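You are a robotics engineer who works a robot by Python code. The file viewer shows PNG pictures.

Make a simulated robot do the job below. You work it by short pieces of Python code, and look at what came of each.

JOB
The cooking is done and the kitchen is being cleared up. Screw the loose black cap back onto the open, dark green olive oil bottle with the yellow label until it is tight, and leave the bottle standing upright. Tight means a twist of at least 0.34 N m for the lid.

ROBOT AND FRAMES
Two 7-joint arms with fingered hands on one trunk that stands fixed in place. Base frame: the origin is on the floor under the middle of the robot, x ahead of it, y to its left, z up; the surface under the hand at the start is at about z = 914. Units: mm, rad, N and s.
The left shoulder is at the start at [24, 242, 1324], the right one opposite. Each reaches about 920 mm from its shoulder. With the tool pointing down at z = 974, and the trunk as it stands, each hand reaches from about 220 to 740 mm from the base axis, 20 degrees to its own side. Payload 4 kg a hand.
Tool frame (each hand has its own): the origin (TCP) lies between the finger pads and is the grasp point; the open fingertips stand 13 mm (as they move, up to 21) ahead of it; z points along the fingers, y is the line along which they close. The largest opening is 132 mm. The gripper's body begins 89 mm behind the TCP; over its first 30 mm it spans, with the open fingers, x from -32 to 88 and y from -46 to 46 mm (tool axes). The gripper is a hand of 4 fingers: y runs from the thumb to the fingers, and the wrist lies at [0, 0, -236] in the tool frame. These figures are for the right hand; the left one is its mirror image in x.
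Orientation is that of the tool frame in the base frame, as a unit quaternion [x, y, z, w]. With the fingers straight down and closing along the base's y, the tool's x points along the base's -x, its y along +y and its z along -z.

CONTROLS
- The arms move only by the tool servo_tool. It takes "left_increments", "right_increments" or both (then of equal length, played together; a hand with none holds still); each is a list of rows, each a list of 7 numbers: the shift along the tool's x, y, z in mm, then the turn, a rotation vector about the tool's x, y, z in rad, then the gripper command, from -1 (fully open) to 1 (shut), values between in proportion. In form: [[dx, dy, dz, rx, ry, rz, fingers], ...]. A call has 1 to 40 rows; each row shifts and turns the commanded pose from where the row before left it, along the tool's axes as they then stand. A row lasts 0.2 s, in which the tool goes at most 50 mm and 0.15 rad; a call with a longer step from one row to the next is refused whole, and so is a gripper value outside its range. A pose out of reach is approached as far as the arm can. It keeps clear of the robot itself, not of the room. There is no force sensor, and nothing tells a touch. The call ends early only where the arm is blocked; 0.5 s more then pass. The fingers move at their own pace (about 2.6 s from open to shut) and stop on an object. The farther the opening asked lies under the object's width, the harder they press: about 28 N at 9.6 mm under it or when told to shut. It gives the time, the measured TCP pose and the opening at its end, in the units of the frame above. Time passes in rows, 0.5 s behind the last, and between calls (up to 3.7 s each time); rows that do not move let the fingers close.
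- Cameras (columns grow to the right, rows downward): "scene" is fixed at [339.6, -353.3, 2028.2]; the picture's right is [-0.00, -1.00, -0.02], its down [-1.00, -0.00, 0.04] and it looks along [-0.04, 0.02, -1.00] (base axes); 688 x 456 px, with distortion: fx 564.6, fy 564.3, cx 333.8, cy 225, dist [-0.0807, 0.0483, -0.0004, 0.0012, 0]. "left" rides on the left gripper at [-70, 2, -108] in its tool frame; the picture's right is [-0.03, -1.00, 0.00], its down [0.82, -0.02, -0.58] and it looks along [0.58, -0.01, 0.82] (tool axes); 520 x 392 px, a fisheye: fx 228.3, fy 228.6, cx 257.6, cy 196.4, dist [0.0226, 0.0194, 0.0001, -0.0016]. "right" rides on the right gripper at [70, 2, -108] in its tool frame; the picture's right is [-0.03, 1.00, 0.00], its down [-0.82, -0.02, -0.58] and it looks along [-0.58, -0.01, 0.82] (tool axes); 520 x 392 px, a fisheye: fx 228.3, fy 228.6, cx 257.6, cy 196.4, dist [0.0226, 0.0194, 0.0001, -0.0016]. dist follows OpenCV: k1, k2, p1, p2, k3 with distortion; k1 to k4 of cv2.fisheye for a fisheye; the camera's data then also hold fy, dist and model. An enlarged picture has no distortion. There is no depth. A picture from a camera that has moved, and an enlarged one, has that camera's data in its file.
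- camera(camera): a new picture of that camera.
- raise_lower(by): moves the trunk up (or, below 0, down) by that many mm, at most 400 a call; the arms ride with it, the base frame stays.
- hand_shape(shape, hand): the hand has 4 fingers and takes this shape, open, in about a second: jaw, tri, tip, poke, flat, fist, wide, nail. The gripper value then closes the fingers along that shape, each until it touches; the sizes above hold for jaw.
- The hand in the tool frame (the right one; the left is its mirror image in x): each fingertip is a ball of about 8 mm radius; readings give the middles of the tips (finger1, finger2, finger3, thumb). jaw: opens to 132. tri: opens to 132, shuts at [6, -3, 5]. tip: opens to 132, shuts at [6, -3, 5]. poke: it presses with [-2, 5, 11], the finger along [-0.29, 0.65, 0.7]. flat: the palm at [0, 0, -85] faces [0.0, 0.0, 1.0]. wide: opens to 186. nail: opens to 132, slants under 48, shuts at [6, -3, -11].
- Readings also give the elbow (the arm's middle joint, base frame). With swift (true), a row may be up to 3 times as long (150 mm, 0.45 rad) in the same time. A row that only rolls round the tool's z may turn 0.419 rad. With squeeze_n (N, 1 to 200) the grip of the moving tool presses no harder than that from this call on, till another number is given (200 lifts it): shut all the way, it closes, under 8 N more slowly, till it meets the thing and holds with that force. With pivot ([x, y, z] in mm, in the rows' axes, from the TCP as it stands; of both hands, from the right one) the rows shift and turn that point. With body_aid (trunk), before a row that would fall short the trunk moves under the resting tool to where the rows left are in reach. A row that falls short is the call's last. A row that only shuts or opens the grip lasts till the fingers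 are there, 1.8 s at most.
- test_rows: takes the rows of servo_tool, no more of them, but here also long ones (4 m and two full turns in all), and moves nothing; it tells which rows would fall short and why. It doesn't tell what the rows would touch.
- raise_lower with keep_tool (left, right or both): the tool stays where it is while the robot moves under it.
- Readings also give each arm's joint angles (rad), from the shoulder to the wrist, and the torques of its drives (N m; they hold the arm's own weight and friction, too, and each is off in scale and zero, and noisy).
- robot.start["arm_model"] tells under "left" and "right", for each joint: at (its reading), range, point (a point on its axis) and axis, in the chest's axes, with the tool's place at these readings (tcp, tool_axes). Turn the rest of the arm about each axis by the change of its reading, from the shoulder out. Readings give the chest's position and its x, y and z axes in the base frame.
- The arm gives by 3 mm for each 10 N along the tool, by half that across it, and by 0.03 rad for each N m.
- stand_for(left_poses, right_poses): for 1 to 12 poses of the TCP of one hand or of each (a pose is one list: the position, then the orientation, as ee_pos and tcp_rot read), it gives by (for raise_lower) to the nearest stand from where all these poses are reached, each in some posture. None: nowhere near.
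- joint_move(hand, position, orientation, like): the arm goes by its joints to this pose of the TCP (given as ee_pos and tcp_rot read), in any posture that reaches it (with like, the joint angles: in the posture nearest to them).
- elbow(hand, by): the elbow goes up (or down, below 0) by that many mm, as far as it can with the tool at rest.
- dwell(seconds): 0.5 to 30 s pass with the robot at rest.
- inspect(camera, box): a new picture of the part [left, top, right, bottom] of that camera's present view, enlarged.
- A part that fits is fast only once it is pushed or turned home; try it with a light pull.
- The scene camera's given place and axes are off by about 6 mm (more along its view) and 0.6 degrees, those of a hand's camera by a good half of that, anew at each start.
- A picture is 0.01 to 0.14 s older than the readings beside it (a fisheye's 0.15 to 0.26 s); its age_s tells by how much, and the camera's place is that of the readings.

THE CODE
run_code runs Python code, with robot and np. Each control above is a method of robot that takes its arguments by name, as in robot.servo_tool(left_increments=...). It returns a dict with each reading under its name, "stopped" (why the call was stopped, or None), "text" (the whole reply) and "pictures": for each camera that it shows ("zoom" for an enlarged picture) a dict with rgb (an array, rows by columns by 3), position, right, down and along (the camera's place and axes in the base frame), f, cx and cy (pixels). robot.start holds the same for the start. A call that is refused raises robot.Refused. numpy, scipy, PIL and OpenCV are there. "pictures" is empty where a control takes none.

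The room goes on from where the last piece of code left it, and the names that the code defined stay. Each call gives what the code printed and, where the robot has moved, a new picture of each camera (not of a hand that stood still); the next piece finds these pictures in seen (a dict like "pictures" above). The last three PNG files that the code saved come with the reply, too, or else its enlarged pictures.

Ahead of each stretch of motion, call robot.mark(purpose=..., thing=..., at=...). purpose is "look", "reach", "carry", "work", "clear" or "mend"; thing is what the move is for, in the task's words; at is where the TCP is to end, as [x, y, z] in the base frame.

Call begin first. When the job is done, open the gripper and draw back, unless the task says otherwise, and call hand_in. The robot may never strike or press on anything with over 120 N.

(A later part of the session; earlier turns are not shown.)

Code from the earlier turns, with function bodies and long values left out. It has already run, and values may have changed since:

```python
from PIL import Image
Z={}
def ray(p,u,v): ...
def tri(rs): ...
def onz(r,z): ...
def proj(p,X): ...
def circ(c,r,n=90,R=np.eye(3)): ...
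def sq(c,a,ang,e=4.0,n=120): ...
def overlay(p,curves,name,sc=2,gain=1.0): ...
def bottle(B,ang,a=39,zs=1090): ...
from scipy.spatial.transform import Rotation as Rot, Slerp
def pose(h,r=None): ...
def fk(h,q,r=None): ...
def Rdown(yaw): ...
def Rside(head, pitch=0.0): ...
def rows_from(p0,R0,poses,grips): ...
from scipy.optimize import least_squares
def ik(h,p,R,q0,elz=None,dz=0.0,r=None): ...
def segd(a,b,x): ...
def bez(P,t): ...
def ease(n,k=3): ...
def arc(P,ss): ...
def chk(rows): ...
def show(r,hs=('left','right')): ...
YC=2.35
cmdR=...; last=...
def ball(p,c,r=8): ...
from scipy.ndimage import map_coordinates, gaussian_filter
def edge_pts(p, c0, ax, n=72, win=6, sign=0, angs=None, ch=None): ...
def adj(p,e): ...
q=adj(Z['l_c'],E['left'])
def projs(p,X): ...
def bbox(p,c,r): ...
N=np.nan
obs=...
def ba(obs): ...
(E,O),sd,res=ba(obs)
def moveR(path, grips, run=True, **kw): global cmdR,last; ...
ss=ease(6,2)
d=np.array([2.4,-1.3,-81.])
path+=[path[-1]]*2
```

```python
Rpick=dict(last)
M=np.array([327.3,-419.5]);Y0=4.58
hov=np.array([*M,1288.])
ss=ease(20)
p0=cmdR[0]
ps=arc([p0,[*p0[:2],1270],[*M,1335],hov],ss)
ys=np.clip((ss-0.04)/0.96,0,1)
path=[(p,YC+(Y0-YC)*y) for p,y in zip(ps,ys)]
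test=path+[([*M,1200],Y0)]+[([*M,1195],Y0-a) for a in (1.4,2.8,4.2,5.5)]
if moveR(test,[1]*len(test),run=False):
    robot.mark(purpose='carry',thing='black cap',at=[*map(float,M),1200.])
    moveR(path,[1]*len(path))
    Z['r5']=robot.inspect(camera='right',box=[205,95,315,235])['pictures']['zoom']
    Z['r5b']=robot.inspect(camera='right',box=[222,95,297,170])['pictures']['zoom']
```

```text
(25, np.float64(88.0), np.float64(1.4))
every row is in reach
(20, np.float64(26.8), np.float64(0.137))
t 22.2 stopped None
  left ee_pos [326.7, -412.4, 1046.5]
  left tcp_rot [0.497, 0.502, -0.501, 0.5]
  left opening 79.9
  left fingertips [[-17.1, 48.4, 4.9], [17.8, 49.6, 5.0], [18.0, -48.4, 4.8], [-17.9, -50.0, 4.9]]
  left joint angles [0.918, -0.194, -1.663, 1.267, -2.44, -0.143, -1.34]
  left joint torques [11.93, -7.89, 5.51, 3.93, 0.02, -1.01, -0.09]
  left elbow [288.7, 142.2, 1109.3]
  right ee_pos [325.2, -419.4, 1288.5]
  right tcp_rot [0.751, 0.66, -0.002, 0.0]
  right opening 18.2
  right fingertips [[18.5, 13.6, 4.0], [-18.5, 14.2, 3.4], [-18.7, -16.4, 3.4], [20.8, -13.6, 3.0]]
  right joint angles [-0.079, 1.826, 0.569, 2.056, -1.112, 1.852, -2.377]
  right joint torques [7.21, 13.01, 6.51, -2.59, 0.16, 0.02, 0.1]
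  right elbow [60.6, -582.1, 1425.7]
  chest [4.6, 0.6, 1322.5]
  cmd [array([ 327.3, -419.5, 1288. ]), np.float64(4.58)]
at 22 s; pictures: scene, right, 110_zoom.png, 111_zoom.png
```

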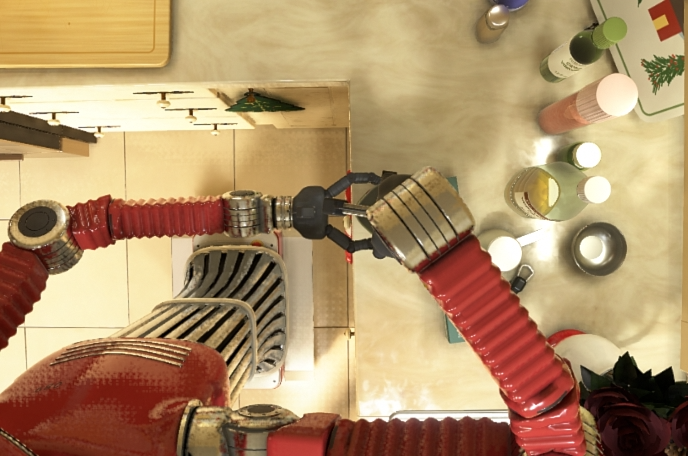

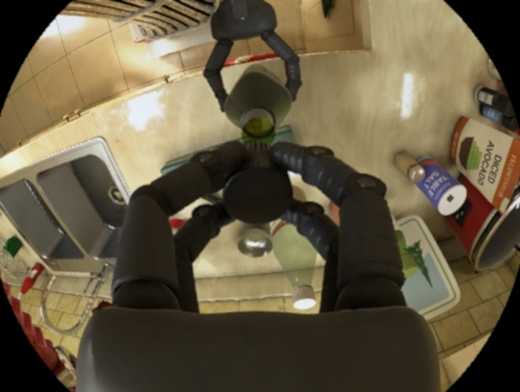

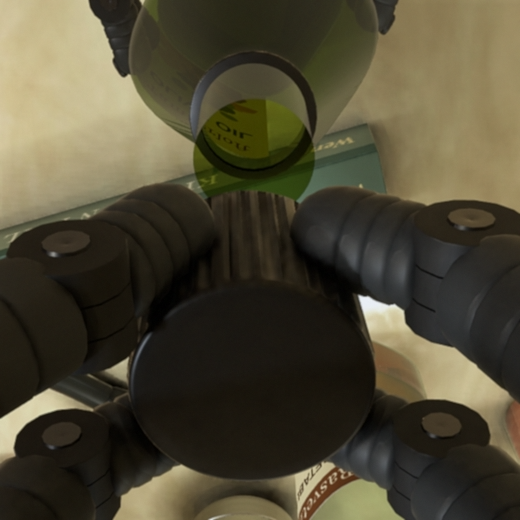

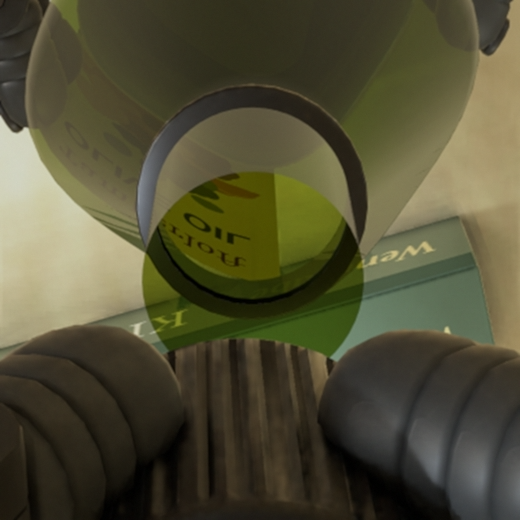

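```python
def fit_circle(p,pts,c0,r,fixz=None,fixr=True):
    def f(x):
        z=fixz if fixz is not None else x[2]
        P=np.array([onz(ray(p,u,v),z) for u,v in pts])
        rr=r if fixr else x[3]
        return np.r_[np.linalg.norm(P[:,:2]-x[:2],axis=1)-rr,1e-4*(x[2]-c0[2]),1e-4*(x[3]-r)]
    s=least_squares(f,np.r_[c0,r],loss='soft_l1',f_scale=0.15);x=s.x
    if fixz is not None:x[2]=fixz
    return x,np.median(np.abs(s.fun))
def track(p,c,r,angs,win=5,sign=0,ch=None):
    g=p['rgb'].astype(float);g=g.mean(2) if ch is None else g@np.array(ch,float);g=gaussian_filter(g,1.0)
    uc=proj(p,c);out=[]
    for t in angs:
        u0=proj(p,np.array(c)+r*np.array([np.cos(t),np.sin(t),0]));n=(u0-uc)/np.linalg.norm(u0-uc)
        s=np.arange(-win,win+.01,0.25);P=u0+np.outer(s,n)
        d=np.gradient(map_coordinates(g,[P[:,1],P[:,0]],order=1));d=np.abs(d) if sign==0 else sign*d
        out.append(P[np.argmax(d)])
    return np.array(out)
pr,Rr=pose('right')
q5=adj(Z['r5'],E['right']);q5b=adj(Z['r5b'],E['right']);q4=adj(Z['r4'],E['right'])
print('cam in tool',Rr.inv().apply(Z['r5']['position']-pr),Rr.inv().apply(q5['position']-pr))
def fit_bbox(p,b,c0,r,fixz=None):
    b=np.array(b,float);m=~np.isnan(b)
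    def f(x):
        c=np.r_[x[:2],fixz if fixz is not None else x[2]]
        return np.r_[(bbox(p,c,r if fixz is None else x[2])-b)[m]]
    s=least_squares(f,np.r_[c0[:2],c0[2] if fixz is None else r]);return s.x,s.fun.round(1)
print('ring',fit_bbox(q5b,(136,84,368,318),[*M,1169],18.32),fit_bbox(q5b,(136,84,368,318),[*M,1169],18.32,1169))
print('mouth',fit_bbox(q5b,(142,171.5,363.5,N),[*M,1204],15.34),fit_bbox(q5b,(142,171.5,363.5,N),[*M,1204],15.34,1204))
ct=fit_bbox(q5,(129.5,279,375.5,479),[*M,1298],19.29);print('cap top',ct,Rr.inv().apply(ct[0]-pr))
p4,R4=pose('right',Rpick)
c4=fit_bbox(q4,(145.5,157.5,358.5,331.5),[499,-480,945],19.29);print('cap top at pick',c4,R4.inv().apply(c4[0]-p4))
overlay(q5,[circ(ct[0],19.29),circ(ct[0]-[0,0,31.8],19.59),circ([*M,1204],15.34),circ([*M,1169],18.32)],'o1.png',gain=2.2)
overlay(q4,[circ(c4[0],19.29),circ(c4[0]-[0,0,31.8],19.59)],'o2.png',gain=2.2)
```

```text
cam in tool [  70.242    3.48  -108.621] [  72.452    1.592 -110.244]
ring (array([ 325.433, -416.657, 1168.923]), array([ 0., -0., -0.,  0.])) (array([ 325.437, -416.634,   18.314]), array([ 0., -0., -0.,  0.]))
mouth (array([ 325.563, -416.864, 1203.534]), array([-0.,  0., -0.])) (array([ 325.589, -416.698,   15.303]), array([0., 0., 0.]))
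cap top (array([ 325.031, -419.656, 1297.338]), array([ 0.1, -0.1, -0.1,  0.1])) [-0.302 -0.158 -8.837]
cap top at pick (array([ 502.225, -479.603,  944.289]), array([-0.,  0.,  0., -0.])) [ 1.16  -1.02  -8.686]
at 22 s; pictures: o1.png, o2.png
```

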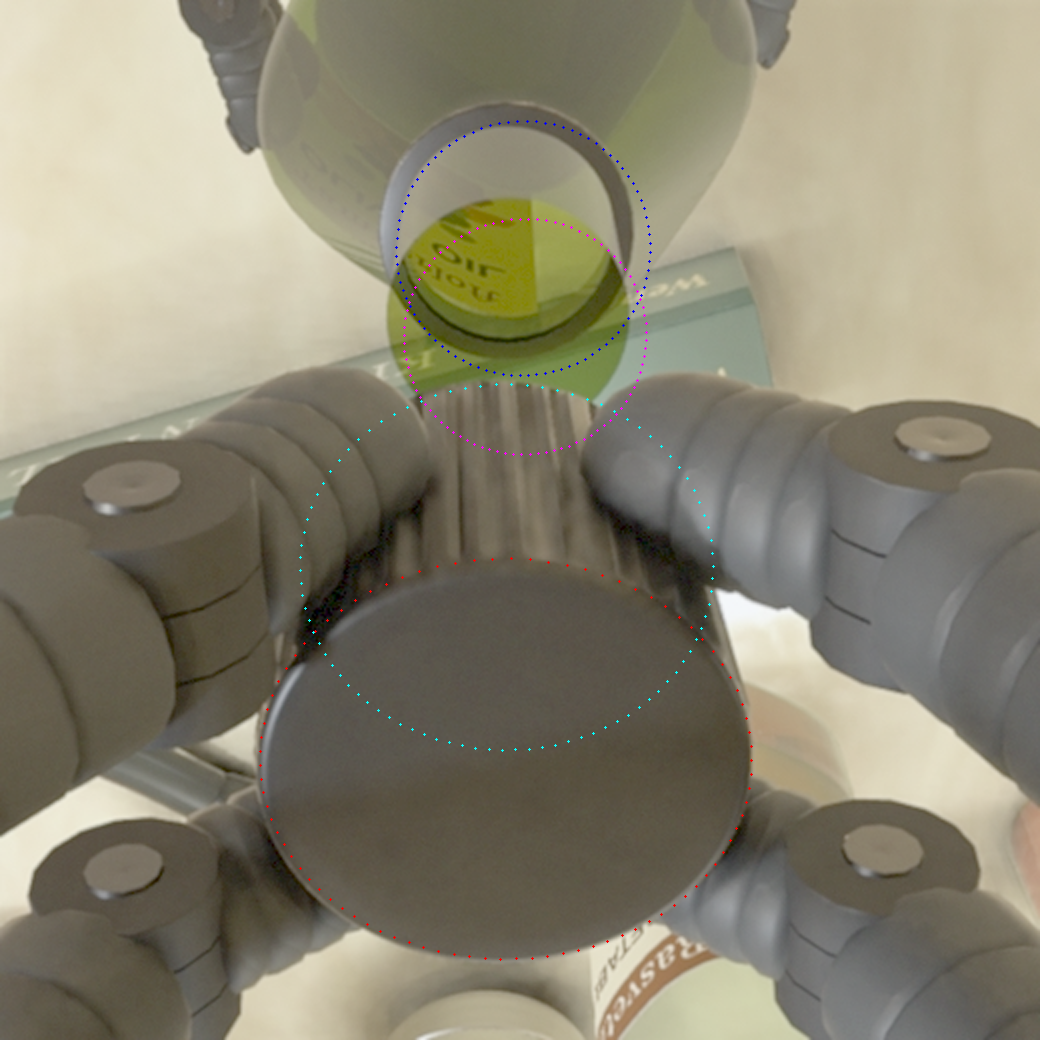

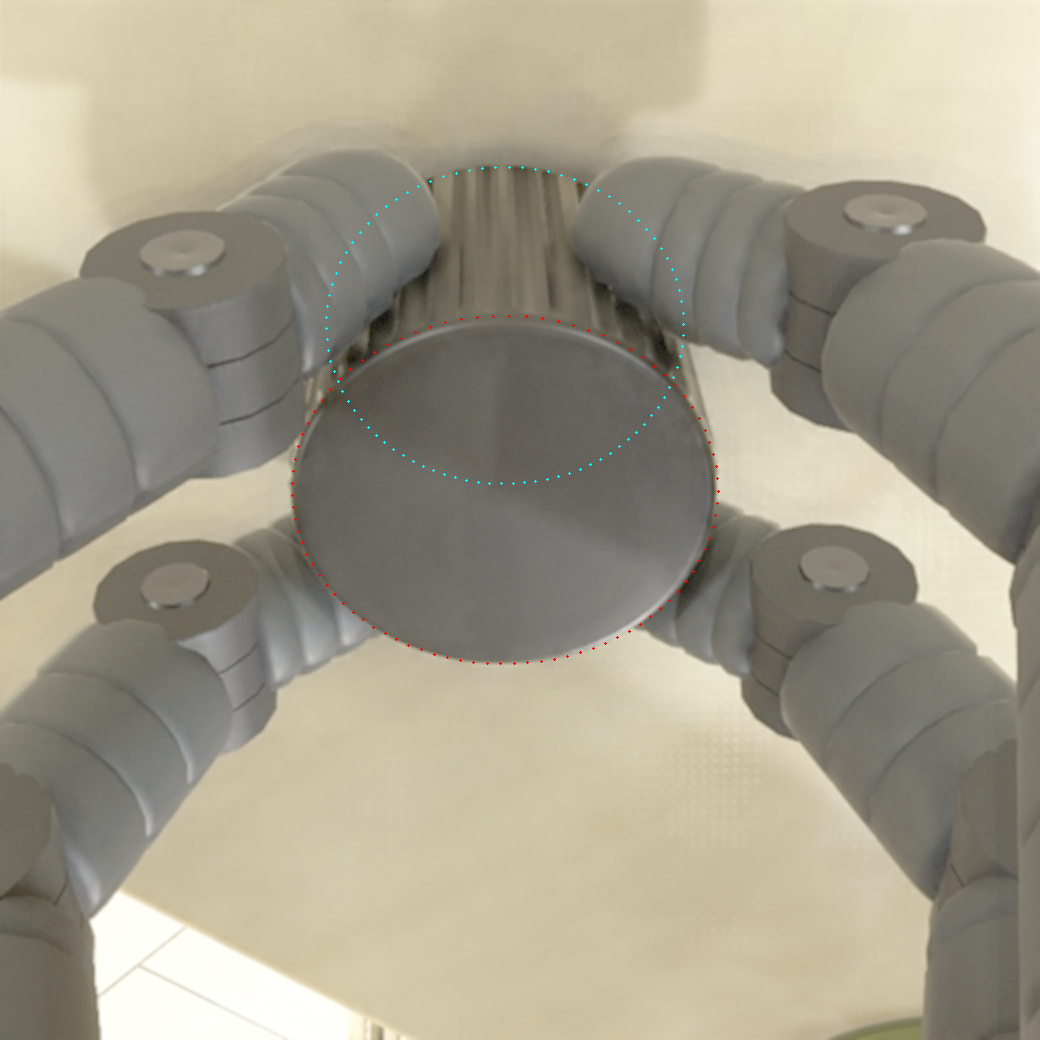

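```python
ss=ease(5,2)
d=np.array([0.5,2.9,-55.]);Y1=4.93
path=[(cmdR[0]+d*s,Y0+(Y1-Y0)*s) for s in ss]
c=path[-1][0]
test=path+[([*c[:2],1198],Y1)]+[([*c[:2],1195],Y1-a) for a in (1.4,2.8,4.2,5.6)]
if moveR(test,[1]*len(test),run=False):
    robot.mark(purpose='carry',thing='black cap',at=[float(c[0]),float(c[1]),1200.])
    moveR(path,[1]*len(path))
    Z['r6']=robot.inspect(camera='right',box=[205,95,315,235])['pictures']['zoom']
    Z['r6b']=robot.inspect(camera='right',box=[226,105,292,171])['pictures']['zoom']
```

```text
(10, np.float64(35.0), np.float64(1.4))
every row is in reach
(5, np.float64(18.4), np.float64(0.117))
t 23.7 stopped None
  left ee_pos [326.7, -412.4, 1046.5]
  left tcp_rot [0.497, 0.502, -0.501, 0.5]
  left opening 79.9
  left fingertips [[-17.1, 48.4, 4.9], [17.8, 49.6, 5.0], [18.0, -48.4, 4.8], [-17.9, -50.0, 4.9]]
  left joint angles [0.918, -0.194, -1.663, 1.267, -2.44, -0.143, -1.34]
  left joint torques [12.41, -7.58, 5.75, 4.91, 0.04, -1.05, -0.04]
  left elbow [288.7, 142.2, 1109.3]
  right ee_pos [327.6, -416.7, 1234.3]
  right tcp_rot [0.626, 0.78, -0.002, 0.001]
  right opening 18.2
  right fingertips [[18.5, 13.6, 4.0], [-18.5, 14.2, 3.4], [-18.7, -16.4, 3.4], [20.5, -12.9, 5.0]]
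  right joint angles [-0.133, 1.731, 0.529, 2.143, -1.227, 1.796, -2.693]
  right joint torques [8.2, 12.66, 6.97, -1.49, 0.2, 0.19, 0.18]
  right elbow [61.6, -586.6, 1390.3]
  chest [4.6, 0.5, 1322.5]
  cmd [array([ 327.8, -416.6, 1233. ]), np.float64(4.93)]
at 24 s; pictures: scene, right, 115_zoom.png, 116_zoom.png
```

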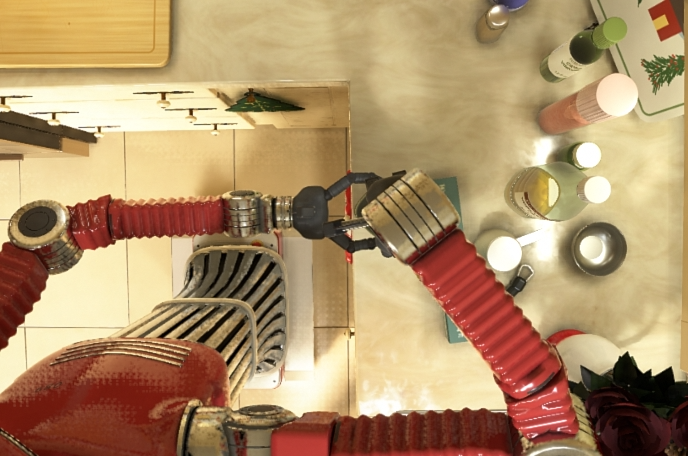

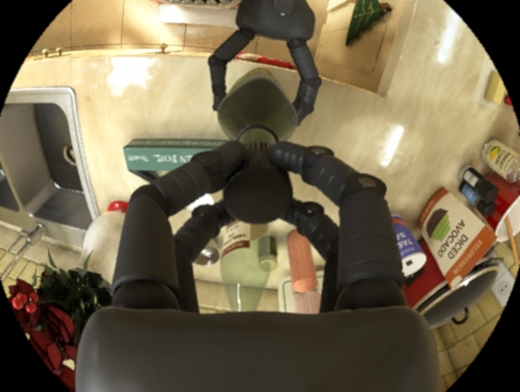

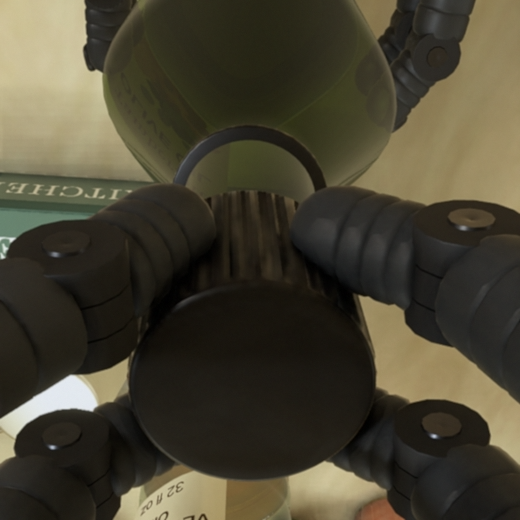

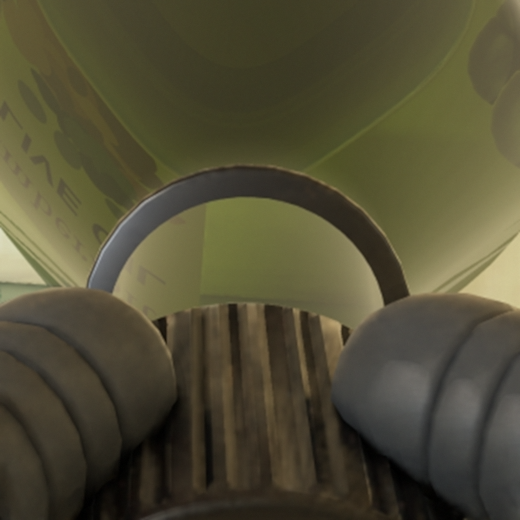

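```python
pr,Rr=pose('right')
q6=adj(Z['r6'],E['right']);q6b=adj(Z['r6b'],E['right'])
pts=[(88,284),(409,292),(248,164.5),(130,213),(360,207),(180,179),(310,176)]
x,e=fit_circle(q6b,pts,[326,-417,1169],18.32,fixz=1169);print('ring',x,e)
x2,e=fit_circle(q6b,pts,[326,-417,1169],18.32);print('ring free z',x2,e)
ct=fit_bbox(q6,(129.5,279,375.5,479),[*M,1243],19.29);print('cap top',ct,Rr.inv().apply(ct[0]-pr))
print('offset',x[:2]-ct[0][:2])
overlay(q6b,[circ(x[:3],18.32),circ(ct[0]-[0,0,31.8],19.59),circ([*ct[0][:2],1169],18.32)],'o1.png',gain=2.0)
def Fext(r,tau0):
    P,_,pts,ax=fk('right',r['right_joint angles'],r)
    J=np.array([np.r_[np.cross(ax[i],(P-pts[i])/1000),ax[i]] for i in range(7)])
    return np.linalg.lstsq(J,np.array(r['right_joint torques'])-tau0,rcond=None)[0]
T=[]
for i in range(3):
    r=robot.inspect(camera='right',box=[226,105,292,171]);print([k for k in r.keys()])
    break
```

```text
ring [ 325.168 -420.076 1169.      18.32 ] 0.02163299898696991
ring free z [ 325.198 -420.232 1168.452   18.32 ] 0.028936125985705274
cap top (array([ 325.689, -419.583, 1243.473]), array([ 0. , -0. , -0. ,  0.1])) [-2.438 -2.507 -9.159]
offset [-0.521 -0.493]
['stopped', 'text', '7.29 times; it has an f, cx and cy of its own', 'pictures']
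at 24 s; pictures: o1.png
```

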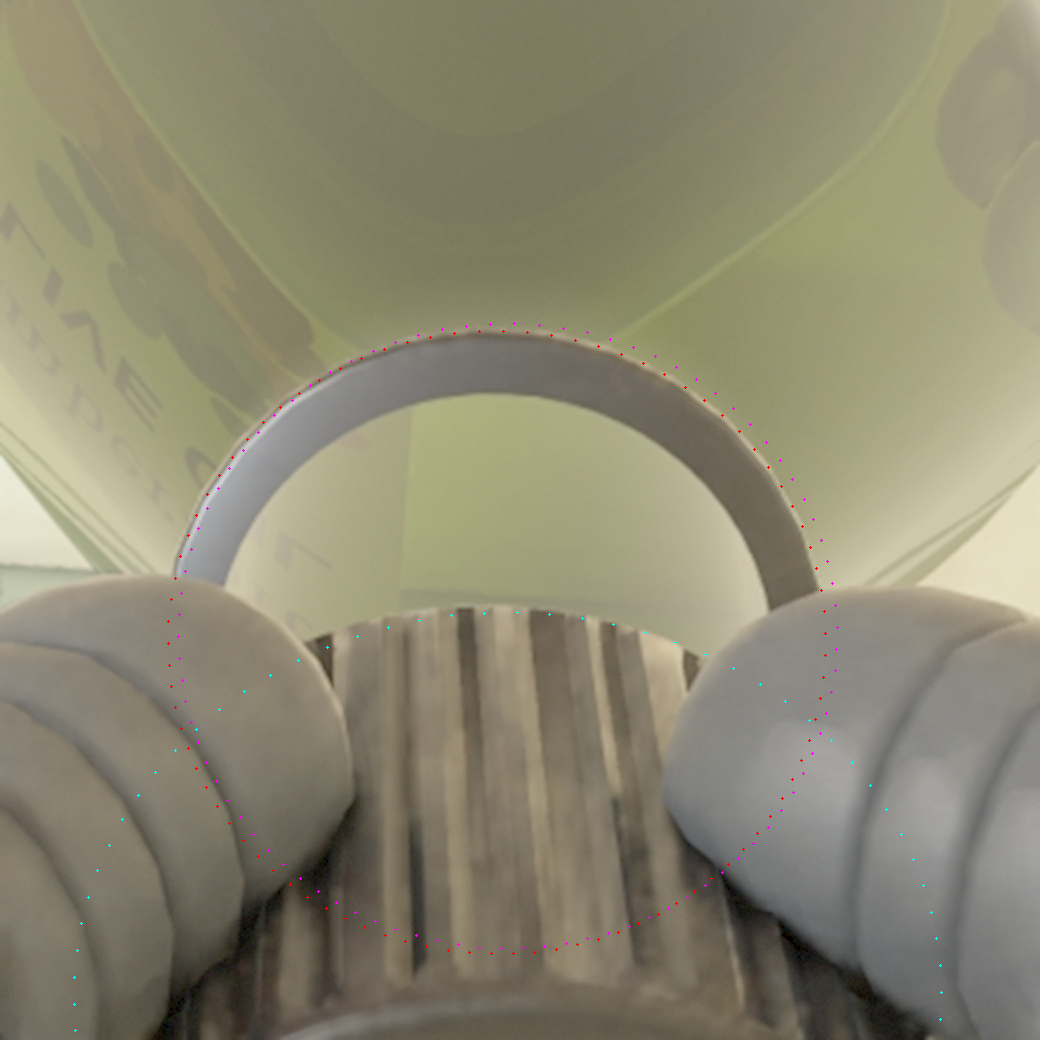

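```python
def gap(tag):
    # cap top and ring as seen by the right camera, in that camera's frame
    Z[tag]=robot.inspect(camera='right',box=[205,95,315,235])['pictures']['zoom']
    return adj(Z[tag],E['right'])
free=dict(last)
tau0=np.array(last['right_joint torques'])
ss=ease(5,1)
d=np.array([-0.5,-0.5,-23.])
path=[(cmdR[0]+d*[min(1,4*s),min(1,4*s),s],Y1) for s in ss]
robot.mark(purpose='carry',thing='black cap',at=[327.,-417.,1202.])
moveR(path,[1]*len(path))
print(Fext(last,tau0))
q7=gap('r7')
```

```text
(5, np.float64(5.8), np.float64(0.0))
t 25.1 stopped None
  left ee_pos [325.5, -411.0, 1045.8]
  left tcp_rot [-0.498, -0.501, 0.501, -0.499]
  left opening 79.8
  left fingertips [[-17.1, 48.4, 4.9], [17.8, 49.6, 5.0], [18.0, -48.4, 4.8], [-17.7, -48.0, 5.6]]
  left joint angles [0.922, -0.197, -1.667, 1.258, -2.438, -0.147, -1.337]
  left joint torques [12.66, -7.35, 6.3, 6.0, -0.16, -1.51, 0.02]
  left elbow [292.1, 142.1, 1106.1]
  right ee_pos [326.3, -416.2, 1226.6]
  right tcp_rot [0.627, 0.779, 0.003, 0.011]
  right opening 19.4
  right fingertips [[18.5, 14.2, 2.9], [-18.2, 13.8, 2.7], [-18.7, -16.4, 3.4], [21.2, -13.4, 3.9]]
  right joint angles [-0.124, 1.696, 0.517, 2.171, -1.269, 1.794, -2.683]
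  right joint torques [-2.66, 6.8, -3.87, 1.72, 0.24, 0.24, 0.2]
  right elbow [59.0, -591.1, 1377.8]
  chest [3.4, 0.6, 1322.8]
  cmd [array([ 327.3, -417.1, 1210. ]), 4.93]
[  2.166   0.78  -35.494  -0.297   0.409  -0.04 ]
at 25 s; pictures: scene, right, 120_zoom.png
```

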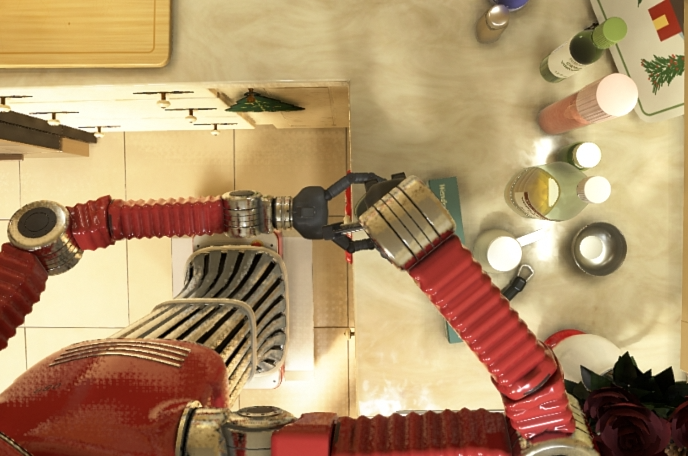

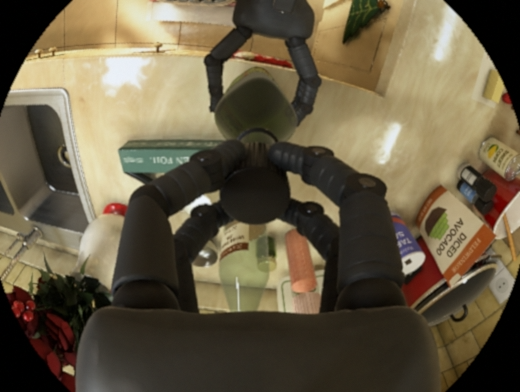

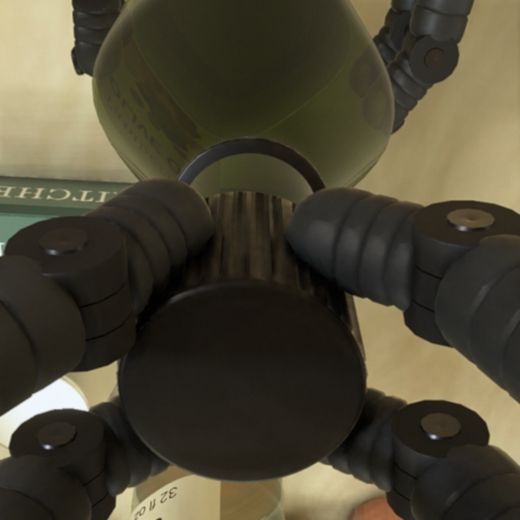

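```python
Z['r7b']=robot.inspect(camera='right',box=[226,105,292,171])['pictures']['zoom']
Z['r7c']=robot.inspect(camera='right',box=[215,150,300,235])['pictures']['zoom']
q7b=adj(Z['r7b'],E['right'])
pr,Rr=pose('right');print(Rr.apply([0,0,1]))
ct7=fit_bbox(q7,(118.5,281,366,481),[*M,1236],19.29);print('cap top',ct7)
overlay(q7b,[circ([*ct7[0][:2],1169],18.32),circ(ct7[0]-[0,0,31.8],19.59)],'o1.png',gain=2.0)
overlay(q7,[circ(ct7[0],19.29),circ([*ct7[0][:2],1169],18.32),circ(ct7[0]-[0,0,31.8],19.59)],'o2.png',gain=2.2)
Z['s7']=robot.inspect(camera='scene',box=[300,150,440,270])['pictures']['zoom']
Image.fromarray(Z['s7']['rgb']).save('o3.png')
```

```text
[ 0.021 -0.009 -1.   ]
cap top (array([ 325.27 , -418.657, 1235.442]), array([-0.2,  0.2,  0.2, -0.3]))
at 25 s; pictures: o1.png, o2.png, o3.png
```

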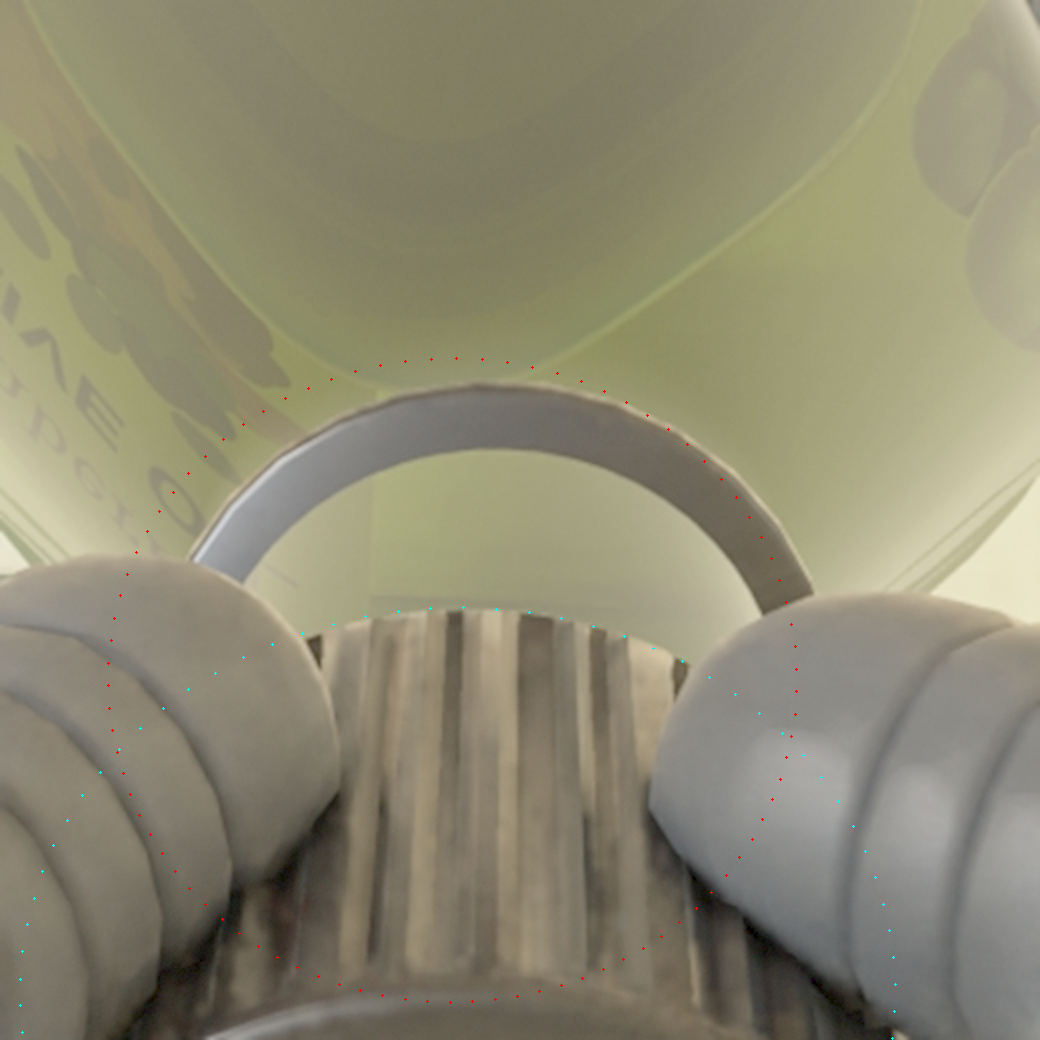

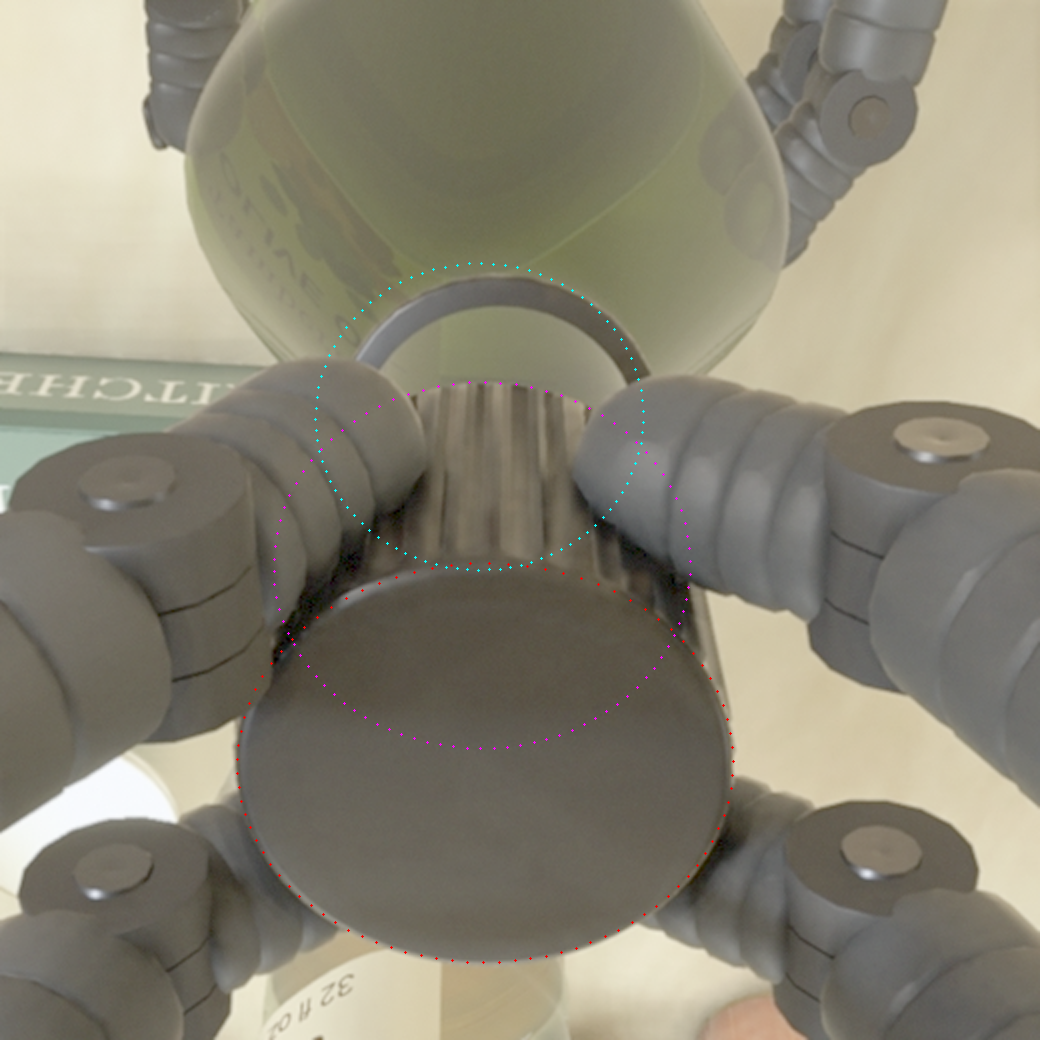

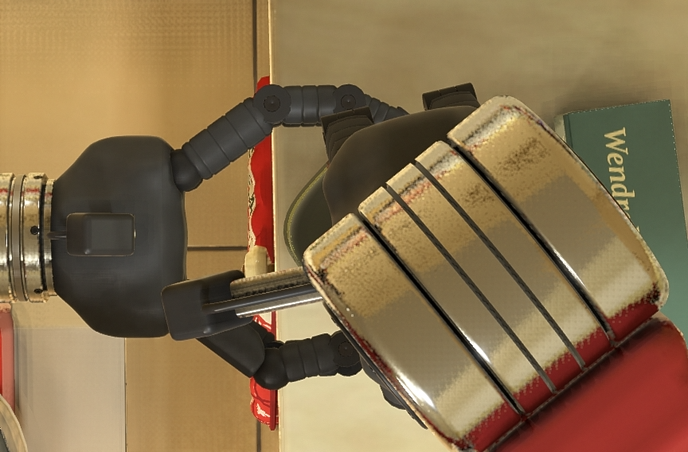

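```python
c=cmdR[0]
path=[(c+[0,0,6],Y1),(c+[0,0,13],Y1),(c+[0.9,0,18],Y1)]
robot.mark(purpose='mend',thing='black cap',at=[float(c[0]+0.9),float(c[1]),1229.])
moveR(path,[1]*len(path))
print(Fext(last,tau0))
q8=gap('r8')
Z['r8b']=robot.inspect(camera='right',box=[226,105,292,171])['pictures']['zoom'];q8b=adj(Z['r8b'],E['right'])
def autofit(p,c0,r,angs,fixz=None,win=8,sign=0):
    c=np.array(c0,float)
    for w in (win,4,3):
        pts=track(p,c,r,angs,w,sign);x,e=fit_circle(p,pts,c,r,fixz=fixz);c=x[:3]
    return c,e,pts
def measure(q,qb,yaw,name='o'):
    a0=np.pi+yaw   # direction toward the camera
    pr,Rr=pose('right')
    c0=q['position']+Rr.apply([-72.6,-2.0,101.4])
    ct,e1,P1=autofit(q,c0,19.29,a0+np.radians(np.r_[-25:26:5,60:301:6]),win=12)
    rg,e2,P2=autofit(qb,[*ct[:2],1169],18.32,a0+np.radians(np.r_[-55:56:4]),fixz=1169,win=16)
    print('cap top',ct,round(e1,3),'ring',rg,round(e2,3),'ring-cap',rg[:2]-ct[:2],'tool z',Rr.apply([0,0,1]))
    overlay(qb,[circ(rg,18.32),circ(ct-[0,0,31.8],19.59),circ([*ct[:2],1169],18.32)],name+'1.png',gain=2.0)
    overlay(q,[circ(ct,19.29),circ(ct-[0,0,31.8],19.59)],name+'2.png',gain=2.2)
    return ct,rg
ct,rg=measure(q8,q8b,Y1)
```

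```text
(3, np.float64(7.0), np.float64(0.0))
t 26.1 stopped None
  left ee_pos [325.6, -411.2, 1045.9]
  left tcp_rot [0.497, 0.502, -0.5, 0.5]
  left opening 79.8
  left fingertips [[-17.1, 48.4, 4.9], [17.8, 49.6, 5.0], [18.0, -48.4, 4.8], [-18.0, -49.3, 5.2]]
  left joint angles [0.918, -0.194, -1.662, 1.267, -2.44, -0.141, -1.34]
  left joint torques [12.8, -7.42, 6.37, 3.06, 0.09, -1.16, 0.1]
  left elbow [286.4, 144.6, 1112.7]
  right ee_pos [327.5, -416.2, 1229.4]
  right tcp_rot [0.627, 0.779, -0.001, 0.001]
  right opening 18.9
  right fingertips [[17.9, 14.8, 3.4], [-17.6, 13.5, 3.7], [-18.7, -16.4, 3.4], [21.3, -13.0, 3.2]]
  right joint angles [-0.127, 1.721, 0.515, 2.154, -1.239, 1.791, -2.69]
  right joint torques [7.51, 13.21, 6.63, -2.01, 0.17, 0.12, 0.12]
  right elbow [59.3, -591.8, 1385.2]
  chest [4.9, -0.5, 1322.1]
  cmd [array([ 328.2, -417.1, 1228. ]), 4.93]
[ 6.392  1.66   0.629 -0.371  1.421  0.059]
cap top [ 324.328 -418.297 1238.989] 0.11 ring [ 324.99  -419.681 1169.   ] 0.055 ring-cap [ 0.663 -1.384] tool z [ 0.    -0.003 -1.   ]
at 26 s; pictures: scene, o1.png, o2.png
```

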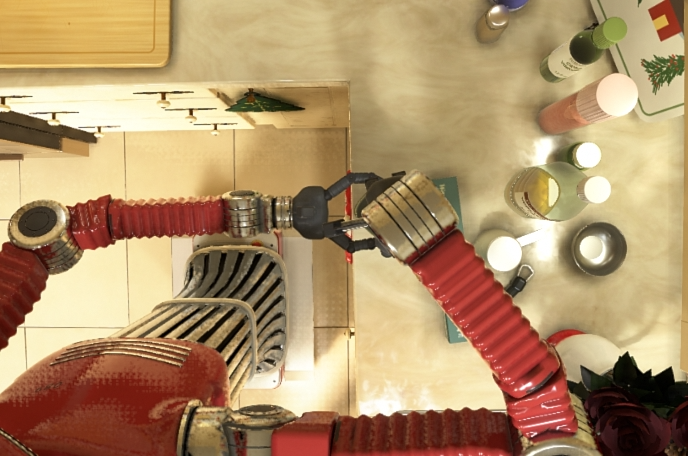

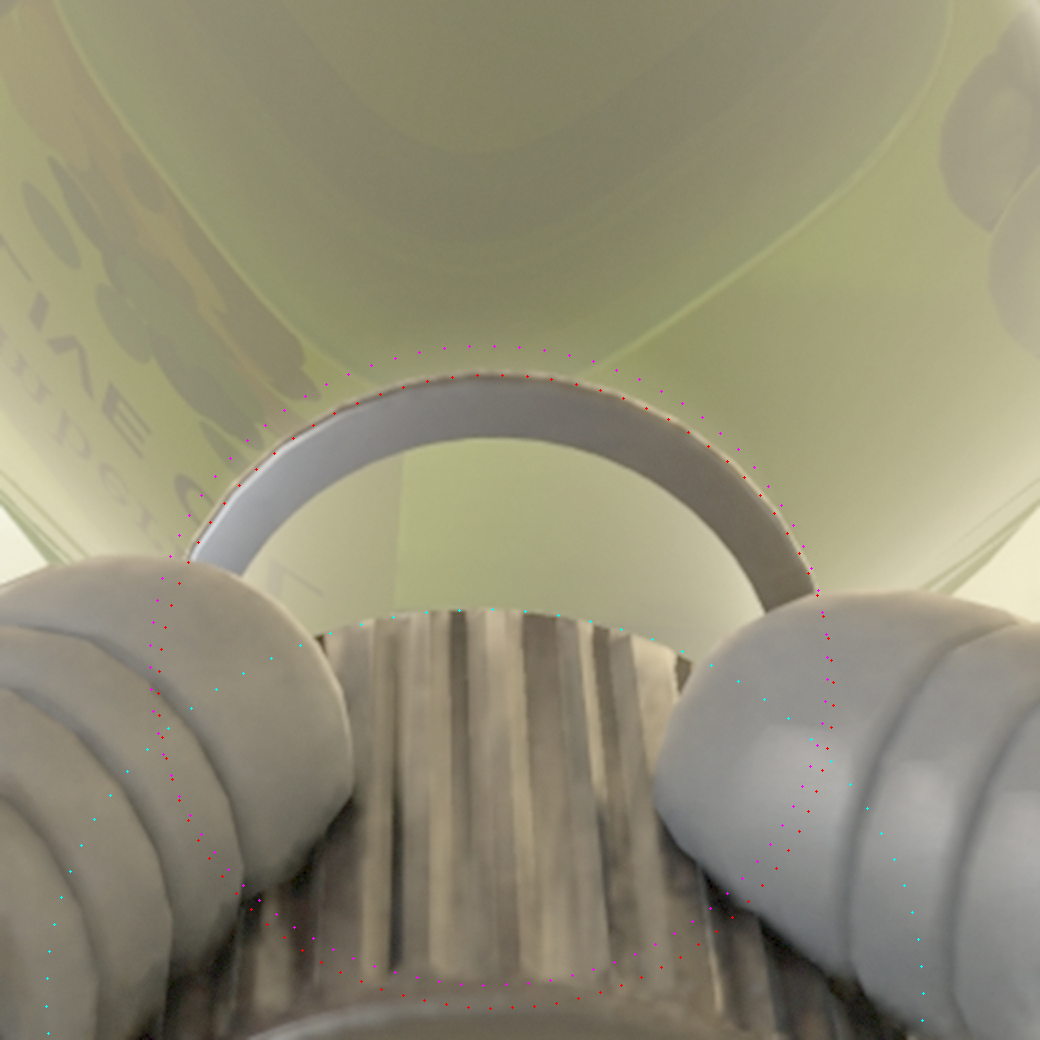

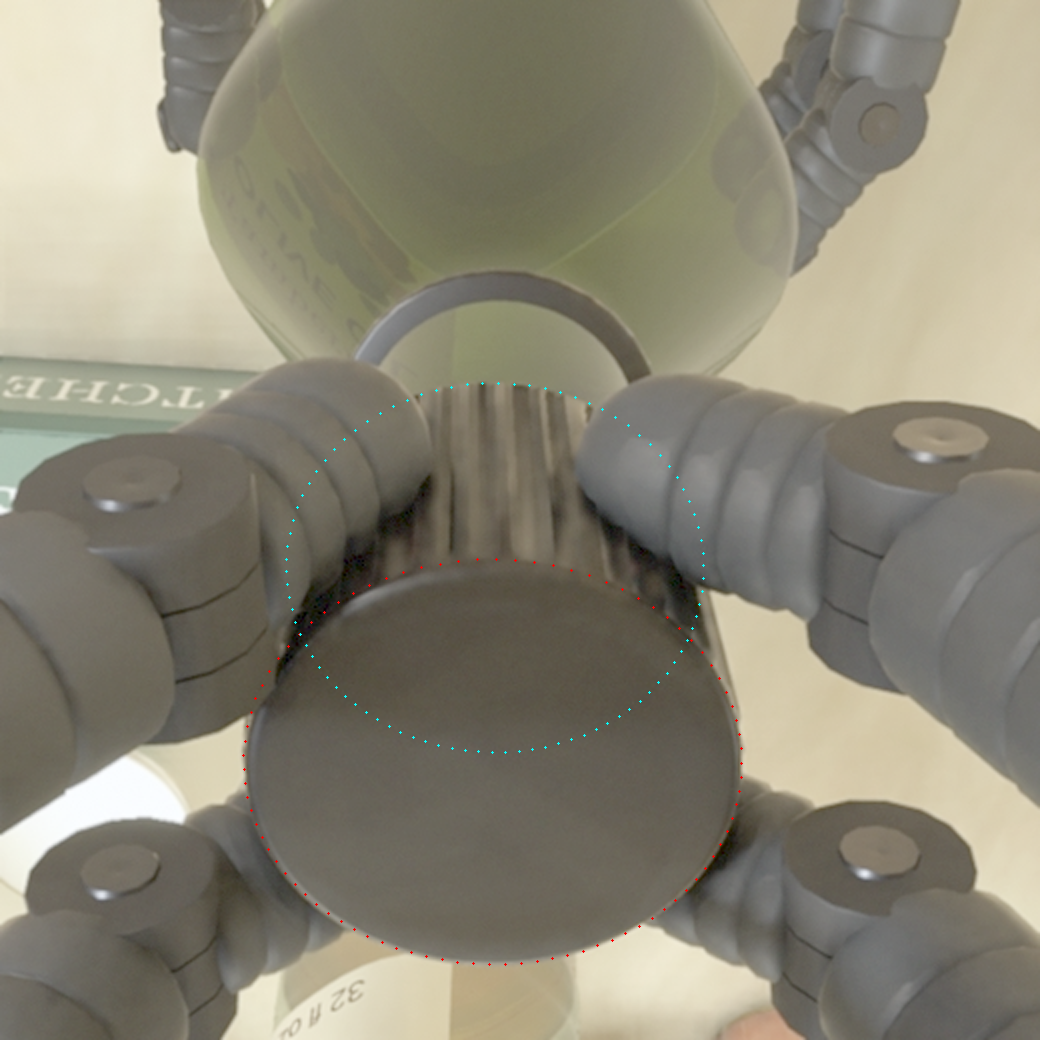

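```python
c=cmdR[0]
path=[(c+[0.5,-1.4,0],Y1),(c+[0.5,-1.4,-2],Y1),(c+[0.5,-1.4,-4.5],Y1),(c+[0.5,-1.4,-7],Y1)]
robot.mark(purpose='carry',thing='black cap',at=[float(c[0]+0.5),float(c[1]-1.4),1202.])
moveR(path,[1]*len(path))
print(Fext(last,tau0))
q9=gap('r9')
Z['r9b']=robot.inspect(camera='right',box=[226,105,292,171])['pictures']['zoom'];q9b=adj(Z['r9b'],E['right'])
ct,rg=measure(q9,q9b,Y1)
```

```text
(4, np.float64(2.5), np.float64(0.0))
t 27.3 stopped None
  left ee_pos [325.6, -411.2, 1045.9]
  left tcp_rot [-0.498, -0.501, 0.503, -0.498]
  left opening 79.8
  left fingertips [[-17.1, 48.4, 4.9], [17.8, 49.6, 5.0], [18.0, -48.4, 4.8], [-18.0, -49.3, 5.2]]
  left joint angles [0.918, -0.194, -1.663, 1.267, -2.44, -0.143, -1.34]
  left joint torques [13.29, -7.44, 6.51, 3.68, -0.01, -1.15, -0.09]
  left elbow [286.4, 144.6, 1112.7]
  right ee_pos [327.2, -419.1, 1223.8]
  right tcp_rot [0.627, 0.779, -0.001, 0.0]
  right opening 18.9
  right fingertips [[17.9, 14.8, 3.4], [-17.6, 13.5, 3.7], [-18.7, -16.4, 3.4], [21.3, -13.0, 3.2]]
  right joint angles [-0.133, 1.709, 0.504, 2.155, -1.257, 1.787, -2.693]
  right joint torques [8.2, 12.91, 6.59, -1.45, 0.03, 0.24, 0.17]
  right elbow [60.5, -588.5, 1382.8]
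  chest [4.8, -0.5, 1322.3]
  cmd [array([ 328.7, -418.5, 1221. ]), 4.93]
[ 0.774  0.203 -0.388 -0.266  0.145 -0.008]
cap top [ 325.602 -419.783 1232.816] 0.121 ring [ 325.178 -419.237 1169.   ] 0.082 ring-cap [-0.424  0.546] tool z [-0.001 -0.002 -1.   ]
at 27 s; pictures: scene, right, o1.png, o2.png
```

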